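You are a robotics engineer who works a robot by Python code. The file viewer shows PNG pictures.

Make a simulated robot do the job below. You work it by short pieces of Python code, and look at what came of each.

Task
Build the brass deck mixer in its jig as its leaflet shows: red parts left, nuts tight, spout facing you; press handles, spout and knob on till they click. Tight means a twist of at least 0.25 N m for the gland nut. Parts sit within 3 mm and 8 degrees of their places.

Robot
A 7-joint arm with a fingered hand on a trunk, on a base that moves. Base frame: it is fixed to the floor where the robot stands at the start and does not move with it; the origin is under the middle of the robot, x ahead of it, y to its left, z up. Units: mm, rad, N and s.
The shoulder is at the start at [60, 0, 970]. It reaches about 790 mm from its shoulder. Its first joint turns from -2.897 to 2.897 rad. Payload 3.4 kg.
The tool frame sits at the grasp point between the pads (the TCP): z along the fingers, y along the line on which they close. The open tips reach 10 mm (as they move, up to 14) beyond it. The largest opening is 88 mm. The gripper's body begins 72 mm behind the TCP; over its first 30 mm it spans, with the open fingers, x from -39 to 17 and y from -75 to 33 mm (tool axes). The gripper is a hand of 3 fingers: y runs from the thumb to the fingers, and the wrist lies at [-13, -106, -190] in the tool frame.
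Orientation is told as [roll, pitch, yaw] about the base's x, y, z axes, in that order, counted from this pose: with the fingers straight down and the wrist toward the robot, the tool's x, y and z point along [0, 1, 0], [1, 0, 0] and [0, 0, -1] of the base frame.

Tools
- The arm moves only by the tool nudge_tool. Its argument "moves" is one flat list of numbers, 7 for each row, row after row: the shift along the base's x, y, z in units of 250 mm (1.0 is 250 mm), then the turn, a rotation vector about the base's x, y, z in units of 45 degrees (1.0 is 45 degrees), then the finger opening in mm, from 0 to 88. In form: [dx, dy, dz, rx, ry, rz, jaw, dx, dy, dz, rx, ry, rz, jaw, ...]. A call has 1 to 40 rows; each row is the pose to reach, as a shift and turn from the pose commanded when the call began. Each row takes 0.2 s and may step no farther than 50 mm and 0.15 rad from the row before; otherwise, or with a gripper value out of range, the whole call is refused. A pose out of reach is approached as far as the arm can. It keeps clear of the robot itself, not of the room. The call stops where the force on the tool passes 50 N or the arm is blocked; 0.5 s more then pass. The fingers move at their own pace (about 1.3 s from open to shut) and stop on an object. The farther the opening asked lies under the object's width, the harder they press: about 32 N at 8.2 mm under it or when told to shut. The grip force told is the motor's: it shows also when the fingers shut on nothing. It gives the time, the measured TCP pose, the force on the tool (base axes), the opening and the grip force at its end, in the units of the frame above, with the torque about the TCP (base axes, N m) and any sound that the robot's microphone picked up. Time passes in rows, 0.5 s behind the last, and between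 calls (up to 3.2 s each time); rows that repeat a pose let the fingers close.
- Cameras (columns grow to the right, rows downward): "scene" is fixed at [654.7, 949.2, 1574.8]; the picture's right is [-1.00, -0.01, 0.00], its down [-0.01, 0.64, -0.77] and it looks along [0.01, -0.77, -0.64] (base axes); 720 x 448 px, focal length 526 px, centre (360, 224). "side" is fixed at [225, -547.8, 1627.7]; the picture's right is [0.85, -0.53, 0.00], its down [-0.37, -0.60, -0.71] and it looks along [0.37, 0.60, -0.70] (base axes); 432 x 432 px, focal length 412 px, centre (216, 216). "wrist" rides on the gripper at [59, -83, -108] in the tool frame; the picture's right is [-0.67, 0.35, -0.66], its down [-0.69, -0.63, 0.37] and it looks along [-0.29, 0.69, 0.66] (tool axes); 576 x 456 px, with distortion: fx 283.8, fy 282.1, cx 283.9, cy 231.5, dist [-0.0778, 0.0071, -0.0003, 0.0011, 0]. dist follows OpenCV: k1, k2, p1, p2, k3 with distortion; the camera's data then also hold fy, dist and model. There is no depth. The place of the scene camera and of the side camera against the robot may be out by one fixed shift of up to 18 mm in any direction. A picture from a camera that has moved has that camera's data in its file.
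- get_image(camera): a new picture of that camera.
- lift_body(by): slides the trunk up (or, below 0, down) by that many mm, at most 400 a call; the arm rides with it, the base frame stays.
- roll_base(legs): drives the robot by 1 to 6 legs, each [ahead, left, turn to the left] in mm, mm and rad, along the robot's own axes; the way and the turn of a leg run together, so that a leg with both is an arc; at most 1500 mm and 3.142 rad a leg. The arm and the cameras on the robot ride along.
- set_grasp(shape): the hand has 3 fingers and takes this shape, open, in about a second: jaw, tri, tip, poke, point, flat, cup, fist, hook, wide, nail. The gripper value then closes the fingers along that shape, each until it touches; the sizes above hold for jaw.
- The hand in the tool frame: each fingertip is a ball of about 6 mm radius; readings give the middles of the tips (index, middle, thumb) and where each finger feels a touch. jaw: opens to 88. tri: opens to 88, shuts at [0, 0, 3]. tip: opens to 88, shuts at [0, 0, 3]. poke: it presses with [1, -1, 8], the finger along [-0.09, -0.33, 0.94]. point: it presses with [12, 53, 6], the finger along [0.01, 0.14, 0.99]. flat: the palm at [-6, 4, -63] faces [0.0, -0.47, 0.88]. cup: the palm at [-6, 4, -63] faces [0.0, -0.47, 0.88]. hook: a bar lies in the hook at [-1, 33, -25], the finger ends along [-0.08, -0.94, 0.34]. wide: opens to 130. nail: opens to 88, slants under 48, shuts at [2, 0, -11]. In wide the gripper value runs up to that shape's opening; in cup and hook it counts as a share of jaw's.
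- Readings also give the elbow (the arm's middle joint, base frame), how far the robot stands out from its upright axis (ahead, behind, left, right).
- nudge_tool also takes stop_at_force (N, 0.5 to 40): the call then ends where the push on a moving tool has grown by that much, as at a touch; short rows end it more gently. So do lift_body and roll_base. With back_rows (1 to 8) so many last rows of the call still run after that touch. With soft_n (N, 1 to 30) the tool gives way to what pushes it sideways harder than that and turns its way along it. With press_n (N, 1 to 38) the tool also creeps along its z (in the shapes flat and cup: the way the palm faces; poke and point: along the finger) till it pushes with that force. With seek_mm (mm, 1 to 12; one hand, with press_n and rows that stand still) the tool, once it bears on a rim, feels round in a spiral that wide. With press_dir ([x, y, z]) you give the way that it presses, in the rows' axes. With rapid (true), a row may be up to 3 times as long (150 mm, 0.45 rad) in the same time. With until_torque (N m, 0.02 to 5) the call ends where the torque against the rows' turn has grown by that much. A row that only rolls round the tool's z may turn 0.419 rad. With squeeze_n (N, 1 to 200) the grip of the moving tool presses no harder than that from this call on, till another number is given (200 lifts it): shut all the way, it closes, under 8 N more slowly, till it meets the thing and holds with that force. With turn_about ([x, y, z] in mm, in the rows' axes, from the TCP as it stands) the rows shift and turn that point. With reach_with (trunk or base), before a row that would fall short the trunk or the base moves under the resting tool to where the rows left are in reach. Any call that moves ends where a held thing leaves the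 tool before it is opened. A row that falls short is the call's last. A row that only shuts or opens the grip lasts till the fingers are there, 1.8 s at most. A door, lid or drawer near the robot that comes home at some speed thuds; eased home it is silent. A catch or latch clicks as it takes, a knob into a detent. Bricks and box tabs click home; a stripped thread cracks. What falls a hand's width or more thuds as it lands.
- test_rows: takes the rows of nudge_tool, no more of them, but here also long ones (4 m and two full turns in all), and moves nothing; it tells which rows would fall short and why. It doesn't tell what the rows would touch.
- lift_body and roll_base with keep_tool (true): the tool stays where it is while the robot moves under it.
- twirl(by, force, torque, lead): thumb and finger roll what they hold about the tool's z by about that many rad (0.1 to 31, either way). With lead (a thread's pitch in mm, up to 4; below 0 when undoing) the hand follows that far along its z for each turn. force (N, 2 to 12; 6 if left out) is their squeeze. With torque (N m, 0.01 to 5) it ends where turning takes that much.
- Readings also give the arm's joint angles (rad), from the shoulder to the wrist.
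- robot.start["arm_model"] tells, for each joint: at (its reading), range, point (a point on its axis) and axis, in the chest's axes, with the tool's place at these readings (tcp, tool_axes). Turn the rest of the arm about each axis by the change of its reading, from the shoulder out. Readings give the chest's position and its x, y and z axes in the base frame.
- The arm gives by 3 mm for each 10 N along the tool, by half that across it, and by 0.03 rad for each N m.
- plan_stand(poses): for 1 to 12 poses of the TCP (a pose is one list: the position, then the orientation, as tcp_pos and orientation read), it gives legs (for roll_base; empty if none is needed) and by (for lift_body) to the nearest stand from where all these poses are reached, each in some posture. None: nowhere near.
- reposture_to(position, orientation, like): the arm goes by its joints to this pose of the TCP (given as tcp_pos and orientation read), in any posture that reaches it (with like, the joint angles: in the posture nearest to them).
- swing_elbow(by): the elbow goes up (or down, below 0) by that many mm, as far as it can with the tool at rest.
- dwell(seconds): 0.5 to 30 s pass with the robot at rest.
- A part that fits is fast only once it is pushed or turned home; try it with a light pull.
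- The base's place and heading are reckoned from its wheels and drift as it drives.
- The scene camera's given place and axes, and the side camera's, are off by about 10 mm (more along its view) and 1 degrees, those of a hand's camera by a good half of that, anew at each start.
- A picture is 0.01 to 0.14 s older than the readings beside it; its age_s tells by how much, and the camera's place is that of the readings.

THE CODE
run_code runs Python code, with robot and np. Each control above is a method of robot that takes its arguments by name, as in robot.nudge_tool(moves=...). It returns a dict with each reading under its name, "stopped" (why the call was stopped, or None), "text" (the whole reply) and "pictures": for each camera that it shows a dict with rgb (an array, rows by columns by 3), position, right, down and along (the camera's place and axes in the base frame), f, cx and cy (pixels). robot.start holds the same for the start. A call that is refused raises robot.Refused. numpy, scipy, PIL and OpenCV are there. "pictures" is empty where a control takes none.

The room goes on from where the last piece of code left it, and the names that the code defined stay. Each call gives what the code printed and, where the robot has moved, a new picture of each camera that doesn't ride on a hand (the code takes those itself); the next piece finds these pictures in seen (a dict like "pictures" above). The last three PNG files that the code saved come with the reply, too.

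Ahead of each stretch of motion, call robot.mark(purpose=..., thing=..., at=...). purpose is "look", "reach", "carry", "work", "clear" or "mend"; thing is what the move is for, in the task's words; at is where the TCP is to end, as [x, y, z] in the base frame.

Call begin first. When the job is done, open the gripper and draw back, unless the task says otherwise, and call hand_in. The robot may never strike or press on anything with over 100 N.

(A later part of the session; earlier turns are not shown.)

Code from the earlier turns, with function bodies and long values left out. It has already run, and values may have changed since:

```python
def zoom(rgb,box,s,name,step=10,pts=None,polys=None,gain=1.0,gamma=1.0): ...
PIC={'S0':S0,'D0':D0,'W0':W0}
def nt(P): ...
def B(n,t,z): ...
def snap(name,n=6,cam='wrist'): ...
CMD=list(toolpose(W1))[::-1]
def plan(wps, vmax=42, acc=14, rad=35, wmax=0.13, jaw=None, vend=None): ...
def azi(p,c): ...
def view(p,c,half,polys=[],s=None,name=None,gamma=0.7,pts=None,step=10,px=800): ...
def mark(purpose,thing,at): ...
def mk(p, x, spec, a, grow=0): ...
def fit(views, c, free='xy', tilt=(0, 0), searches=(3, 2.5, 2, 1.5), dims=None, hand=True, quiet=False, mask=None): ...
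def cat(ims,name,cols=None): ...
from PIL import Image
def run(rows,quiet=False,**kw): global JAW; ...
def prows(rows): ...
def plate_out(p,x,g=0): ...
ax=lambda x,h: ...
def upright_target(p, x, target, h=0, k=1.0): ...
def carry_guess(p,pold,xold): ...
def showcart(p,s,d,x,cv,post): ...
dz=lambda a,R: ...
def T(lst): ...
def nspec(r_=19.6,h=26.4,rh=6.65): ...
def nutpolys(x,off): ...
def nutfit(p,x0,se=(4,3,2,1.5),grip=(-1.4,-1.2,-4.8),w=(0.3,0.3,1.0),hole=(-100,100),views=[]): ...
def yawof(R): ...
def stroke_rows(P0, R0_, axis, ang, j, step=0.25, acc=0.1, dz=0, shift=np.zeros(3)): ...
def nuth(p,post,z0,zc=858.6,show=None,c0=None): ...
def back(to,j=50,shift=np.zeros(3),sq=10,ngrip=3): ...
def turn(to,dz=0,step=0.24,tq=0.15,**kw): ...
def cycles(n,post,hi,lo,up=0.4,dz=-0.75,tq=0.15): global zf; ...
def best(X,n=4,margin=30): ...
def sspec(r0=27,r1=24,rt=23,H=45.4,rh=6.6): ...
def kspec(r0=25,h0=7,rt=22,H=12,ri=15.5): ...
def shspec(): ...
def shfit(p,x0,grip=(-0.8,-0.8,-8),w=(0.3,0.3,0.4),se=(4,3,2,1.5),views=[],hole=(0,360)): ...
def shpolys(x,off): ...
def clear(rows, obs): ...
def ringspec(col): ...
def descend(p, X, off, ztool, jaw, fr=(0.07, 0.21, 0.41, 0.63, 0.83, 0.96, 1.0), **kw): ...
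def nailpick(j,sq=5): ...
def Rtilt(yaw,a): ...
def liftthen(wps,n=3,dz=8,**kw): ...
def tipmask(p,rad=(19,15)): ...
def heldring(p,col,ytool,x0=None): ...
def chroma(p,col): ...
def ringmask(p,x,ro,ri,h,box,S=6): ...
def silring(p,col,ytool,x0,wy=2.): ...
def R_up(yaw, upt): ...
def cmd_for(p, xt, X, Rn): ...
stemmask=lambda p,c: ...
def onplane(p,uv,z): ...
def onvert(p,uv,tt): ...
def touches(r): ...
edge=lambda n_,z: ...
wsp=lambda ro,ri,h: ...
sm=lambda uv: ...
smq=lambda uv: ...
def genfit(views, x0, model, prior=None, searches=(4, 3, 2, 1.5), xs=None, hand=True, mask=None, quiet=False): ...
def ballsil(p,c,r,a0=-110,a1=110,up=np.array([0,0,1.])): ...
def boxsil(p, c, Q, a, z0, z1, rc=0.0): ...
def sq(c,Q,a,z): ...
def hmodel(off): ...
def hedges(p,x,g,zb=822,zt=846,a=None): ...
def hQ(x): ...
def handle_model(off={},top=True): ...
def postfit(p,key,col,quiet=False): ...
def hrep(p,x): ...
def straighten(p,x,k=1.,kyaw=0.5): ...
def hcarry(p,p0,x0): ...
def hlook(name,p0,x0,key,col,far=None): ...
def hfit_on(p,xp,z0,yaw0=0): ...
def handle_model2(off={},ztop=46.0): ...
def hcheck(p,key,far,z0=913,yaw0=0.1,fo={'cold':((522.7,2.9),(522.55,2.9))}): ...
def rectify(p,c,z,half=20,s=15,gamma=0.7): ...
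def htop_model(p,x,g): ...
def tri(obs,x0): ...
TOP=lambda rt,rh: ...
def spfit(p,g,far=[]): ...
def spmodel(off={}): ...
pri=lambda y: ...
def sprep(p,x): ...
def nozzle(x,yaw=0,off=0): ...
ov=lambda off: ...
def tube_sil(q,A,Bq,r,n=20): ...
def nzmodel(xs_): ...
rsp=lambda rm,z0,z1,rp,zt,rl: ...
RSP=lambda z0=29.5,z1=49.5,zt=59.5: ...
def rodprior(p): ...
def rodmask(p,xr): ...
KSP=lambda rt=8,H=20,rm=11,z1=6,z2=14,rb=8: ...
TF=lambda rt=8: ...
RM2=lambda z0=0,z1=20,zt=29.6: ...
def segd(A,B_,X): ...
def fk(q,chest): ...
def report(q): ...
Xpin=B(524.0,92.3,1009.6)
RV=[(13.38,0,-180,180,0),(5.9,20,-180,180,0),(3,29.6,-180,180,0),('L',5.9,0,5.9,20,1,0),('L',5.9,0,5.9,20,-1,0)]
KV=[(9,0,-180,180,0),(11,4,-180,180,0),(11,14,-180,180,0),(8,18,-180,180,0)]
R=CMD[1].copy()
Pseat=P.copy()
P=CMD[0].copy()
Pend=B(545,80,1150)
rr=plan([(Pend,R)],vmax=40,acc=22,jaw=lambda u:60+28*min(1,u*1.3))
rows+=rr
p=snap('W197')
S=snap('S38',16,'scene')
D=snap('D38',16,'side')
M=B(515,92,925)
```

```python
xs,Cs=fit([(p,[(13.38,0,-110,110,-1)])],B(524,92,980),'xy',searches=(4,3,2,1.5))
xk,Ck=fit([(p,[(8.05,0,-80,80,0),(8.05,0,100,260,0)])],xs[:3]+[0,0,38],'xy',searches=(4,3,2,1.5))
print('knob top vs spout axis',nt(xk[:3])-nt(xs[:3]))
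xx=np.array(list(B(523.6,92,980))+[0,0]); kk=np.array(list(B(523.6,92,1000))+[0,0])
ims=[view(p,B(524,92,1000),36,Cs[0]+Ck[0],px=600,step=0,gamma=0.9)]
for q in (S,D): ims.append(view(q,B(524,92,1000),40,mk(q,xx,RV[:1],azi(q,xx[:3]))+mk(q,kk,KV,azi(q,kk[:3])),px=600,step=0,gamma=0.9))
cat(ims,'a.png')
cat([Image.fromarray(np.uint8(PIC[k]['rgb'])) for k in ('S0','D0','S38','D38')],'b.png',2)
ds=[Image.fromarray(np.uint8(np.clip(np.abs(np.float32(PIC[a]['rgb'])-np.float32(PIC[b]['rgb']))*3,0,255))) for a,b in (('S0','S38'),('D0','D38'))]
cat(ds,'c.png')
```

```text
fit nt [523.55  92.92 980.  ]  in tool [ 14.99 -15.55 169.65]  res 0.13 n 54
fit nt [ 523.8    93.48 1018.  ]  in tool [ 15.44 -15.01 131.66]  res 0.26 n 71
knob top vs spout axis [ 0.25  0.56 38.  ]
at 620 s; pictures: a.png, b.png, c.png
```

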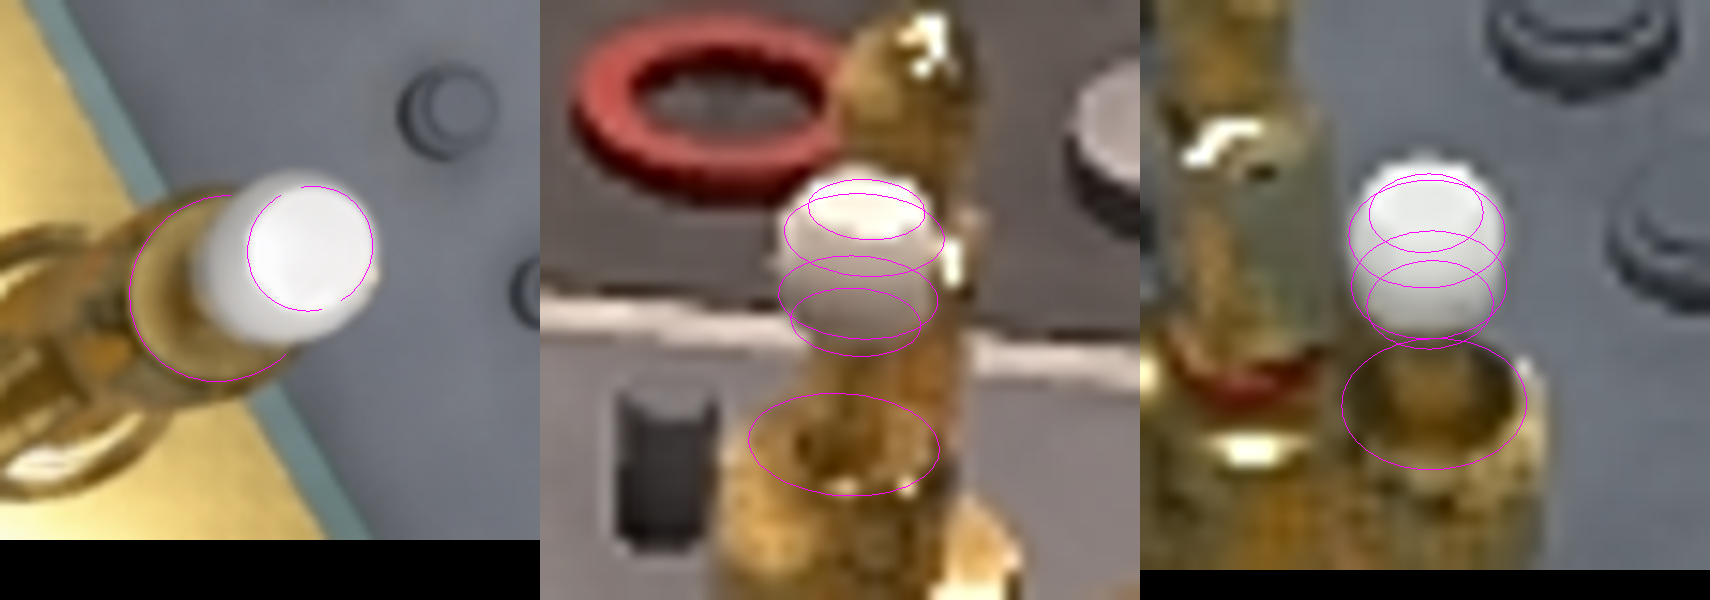

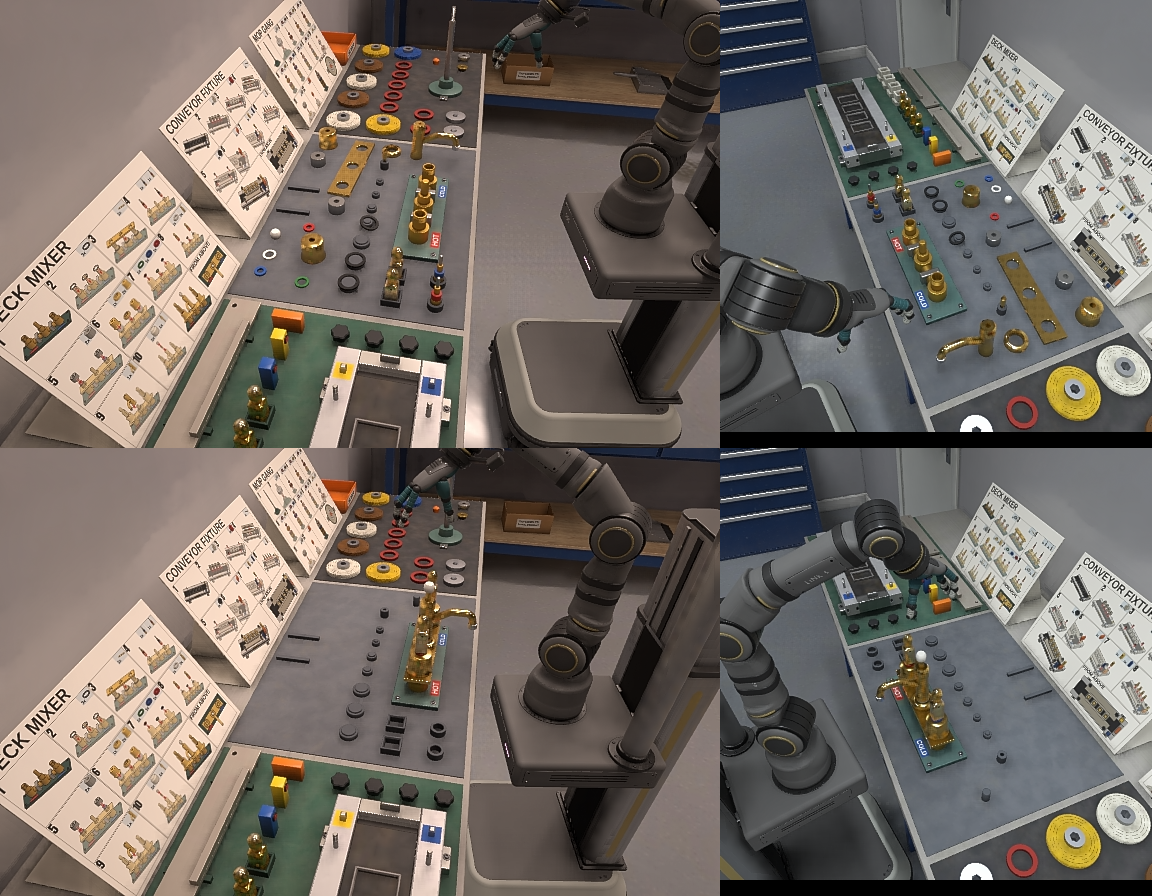

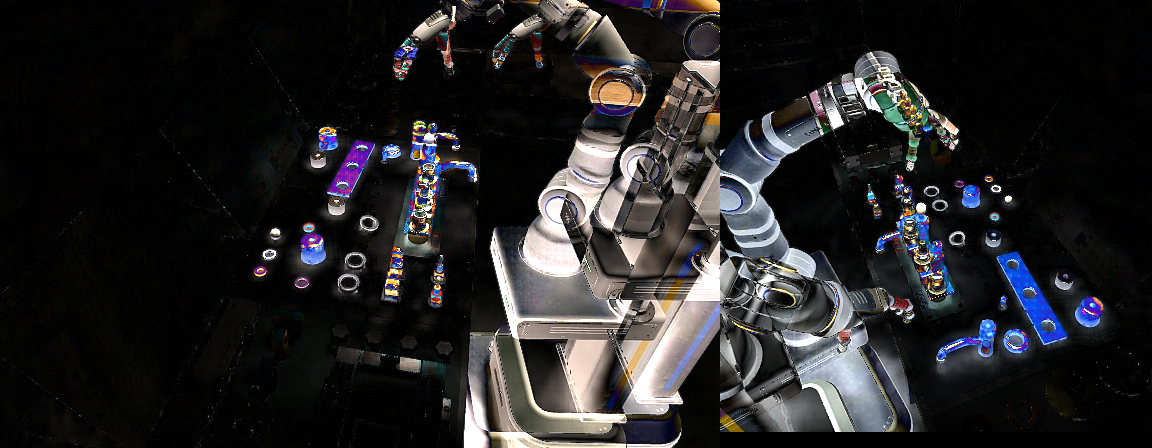

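Request:
hand_in()

```text
Handed in.
```

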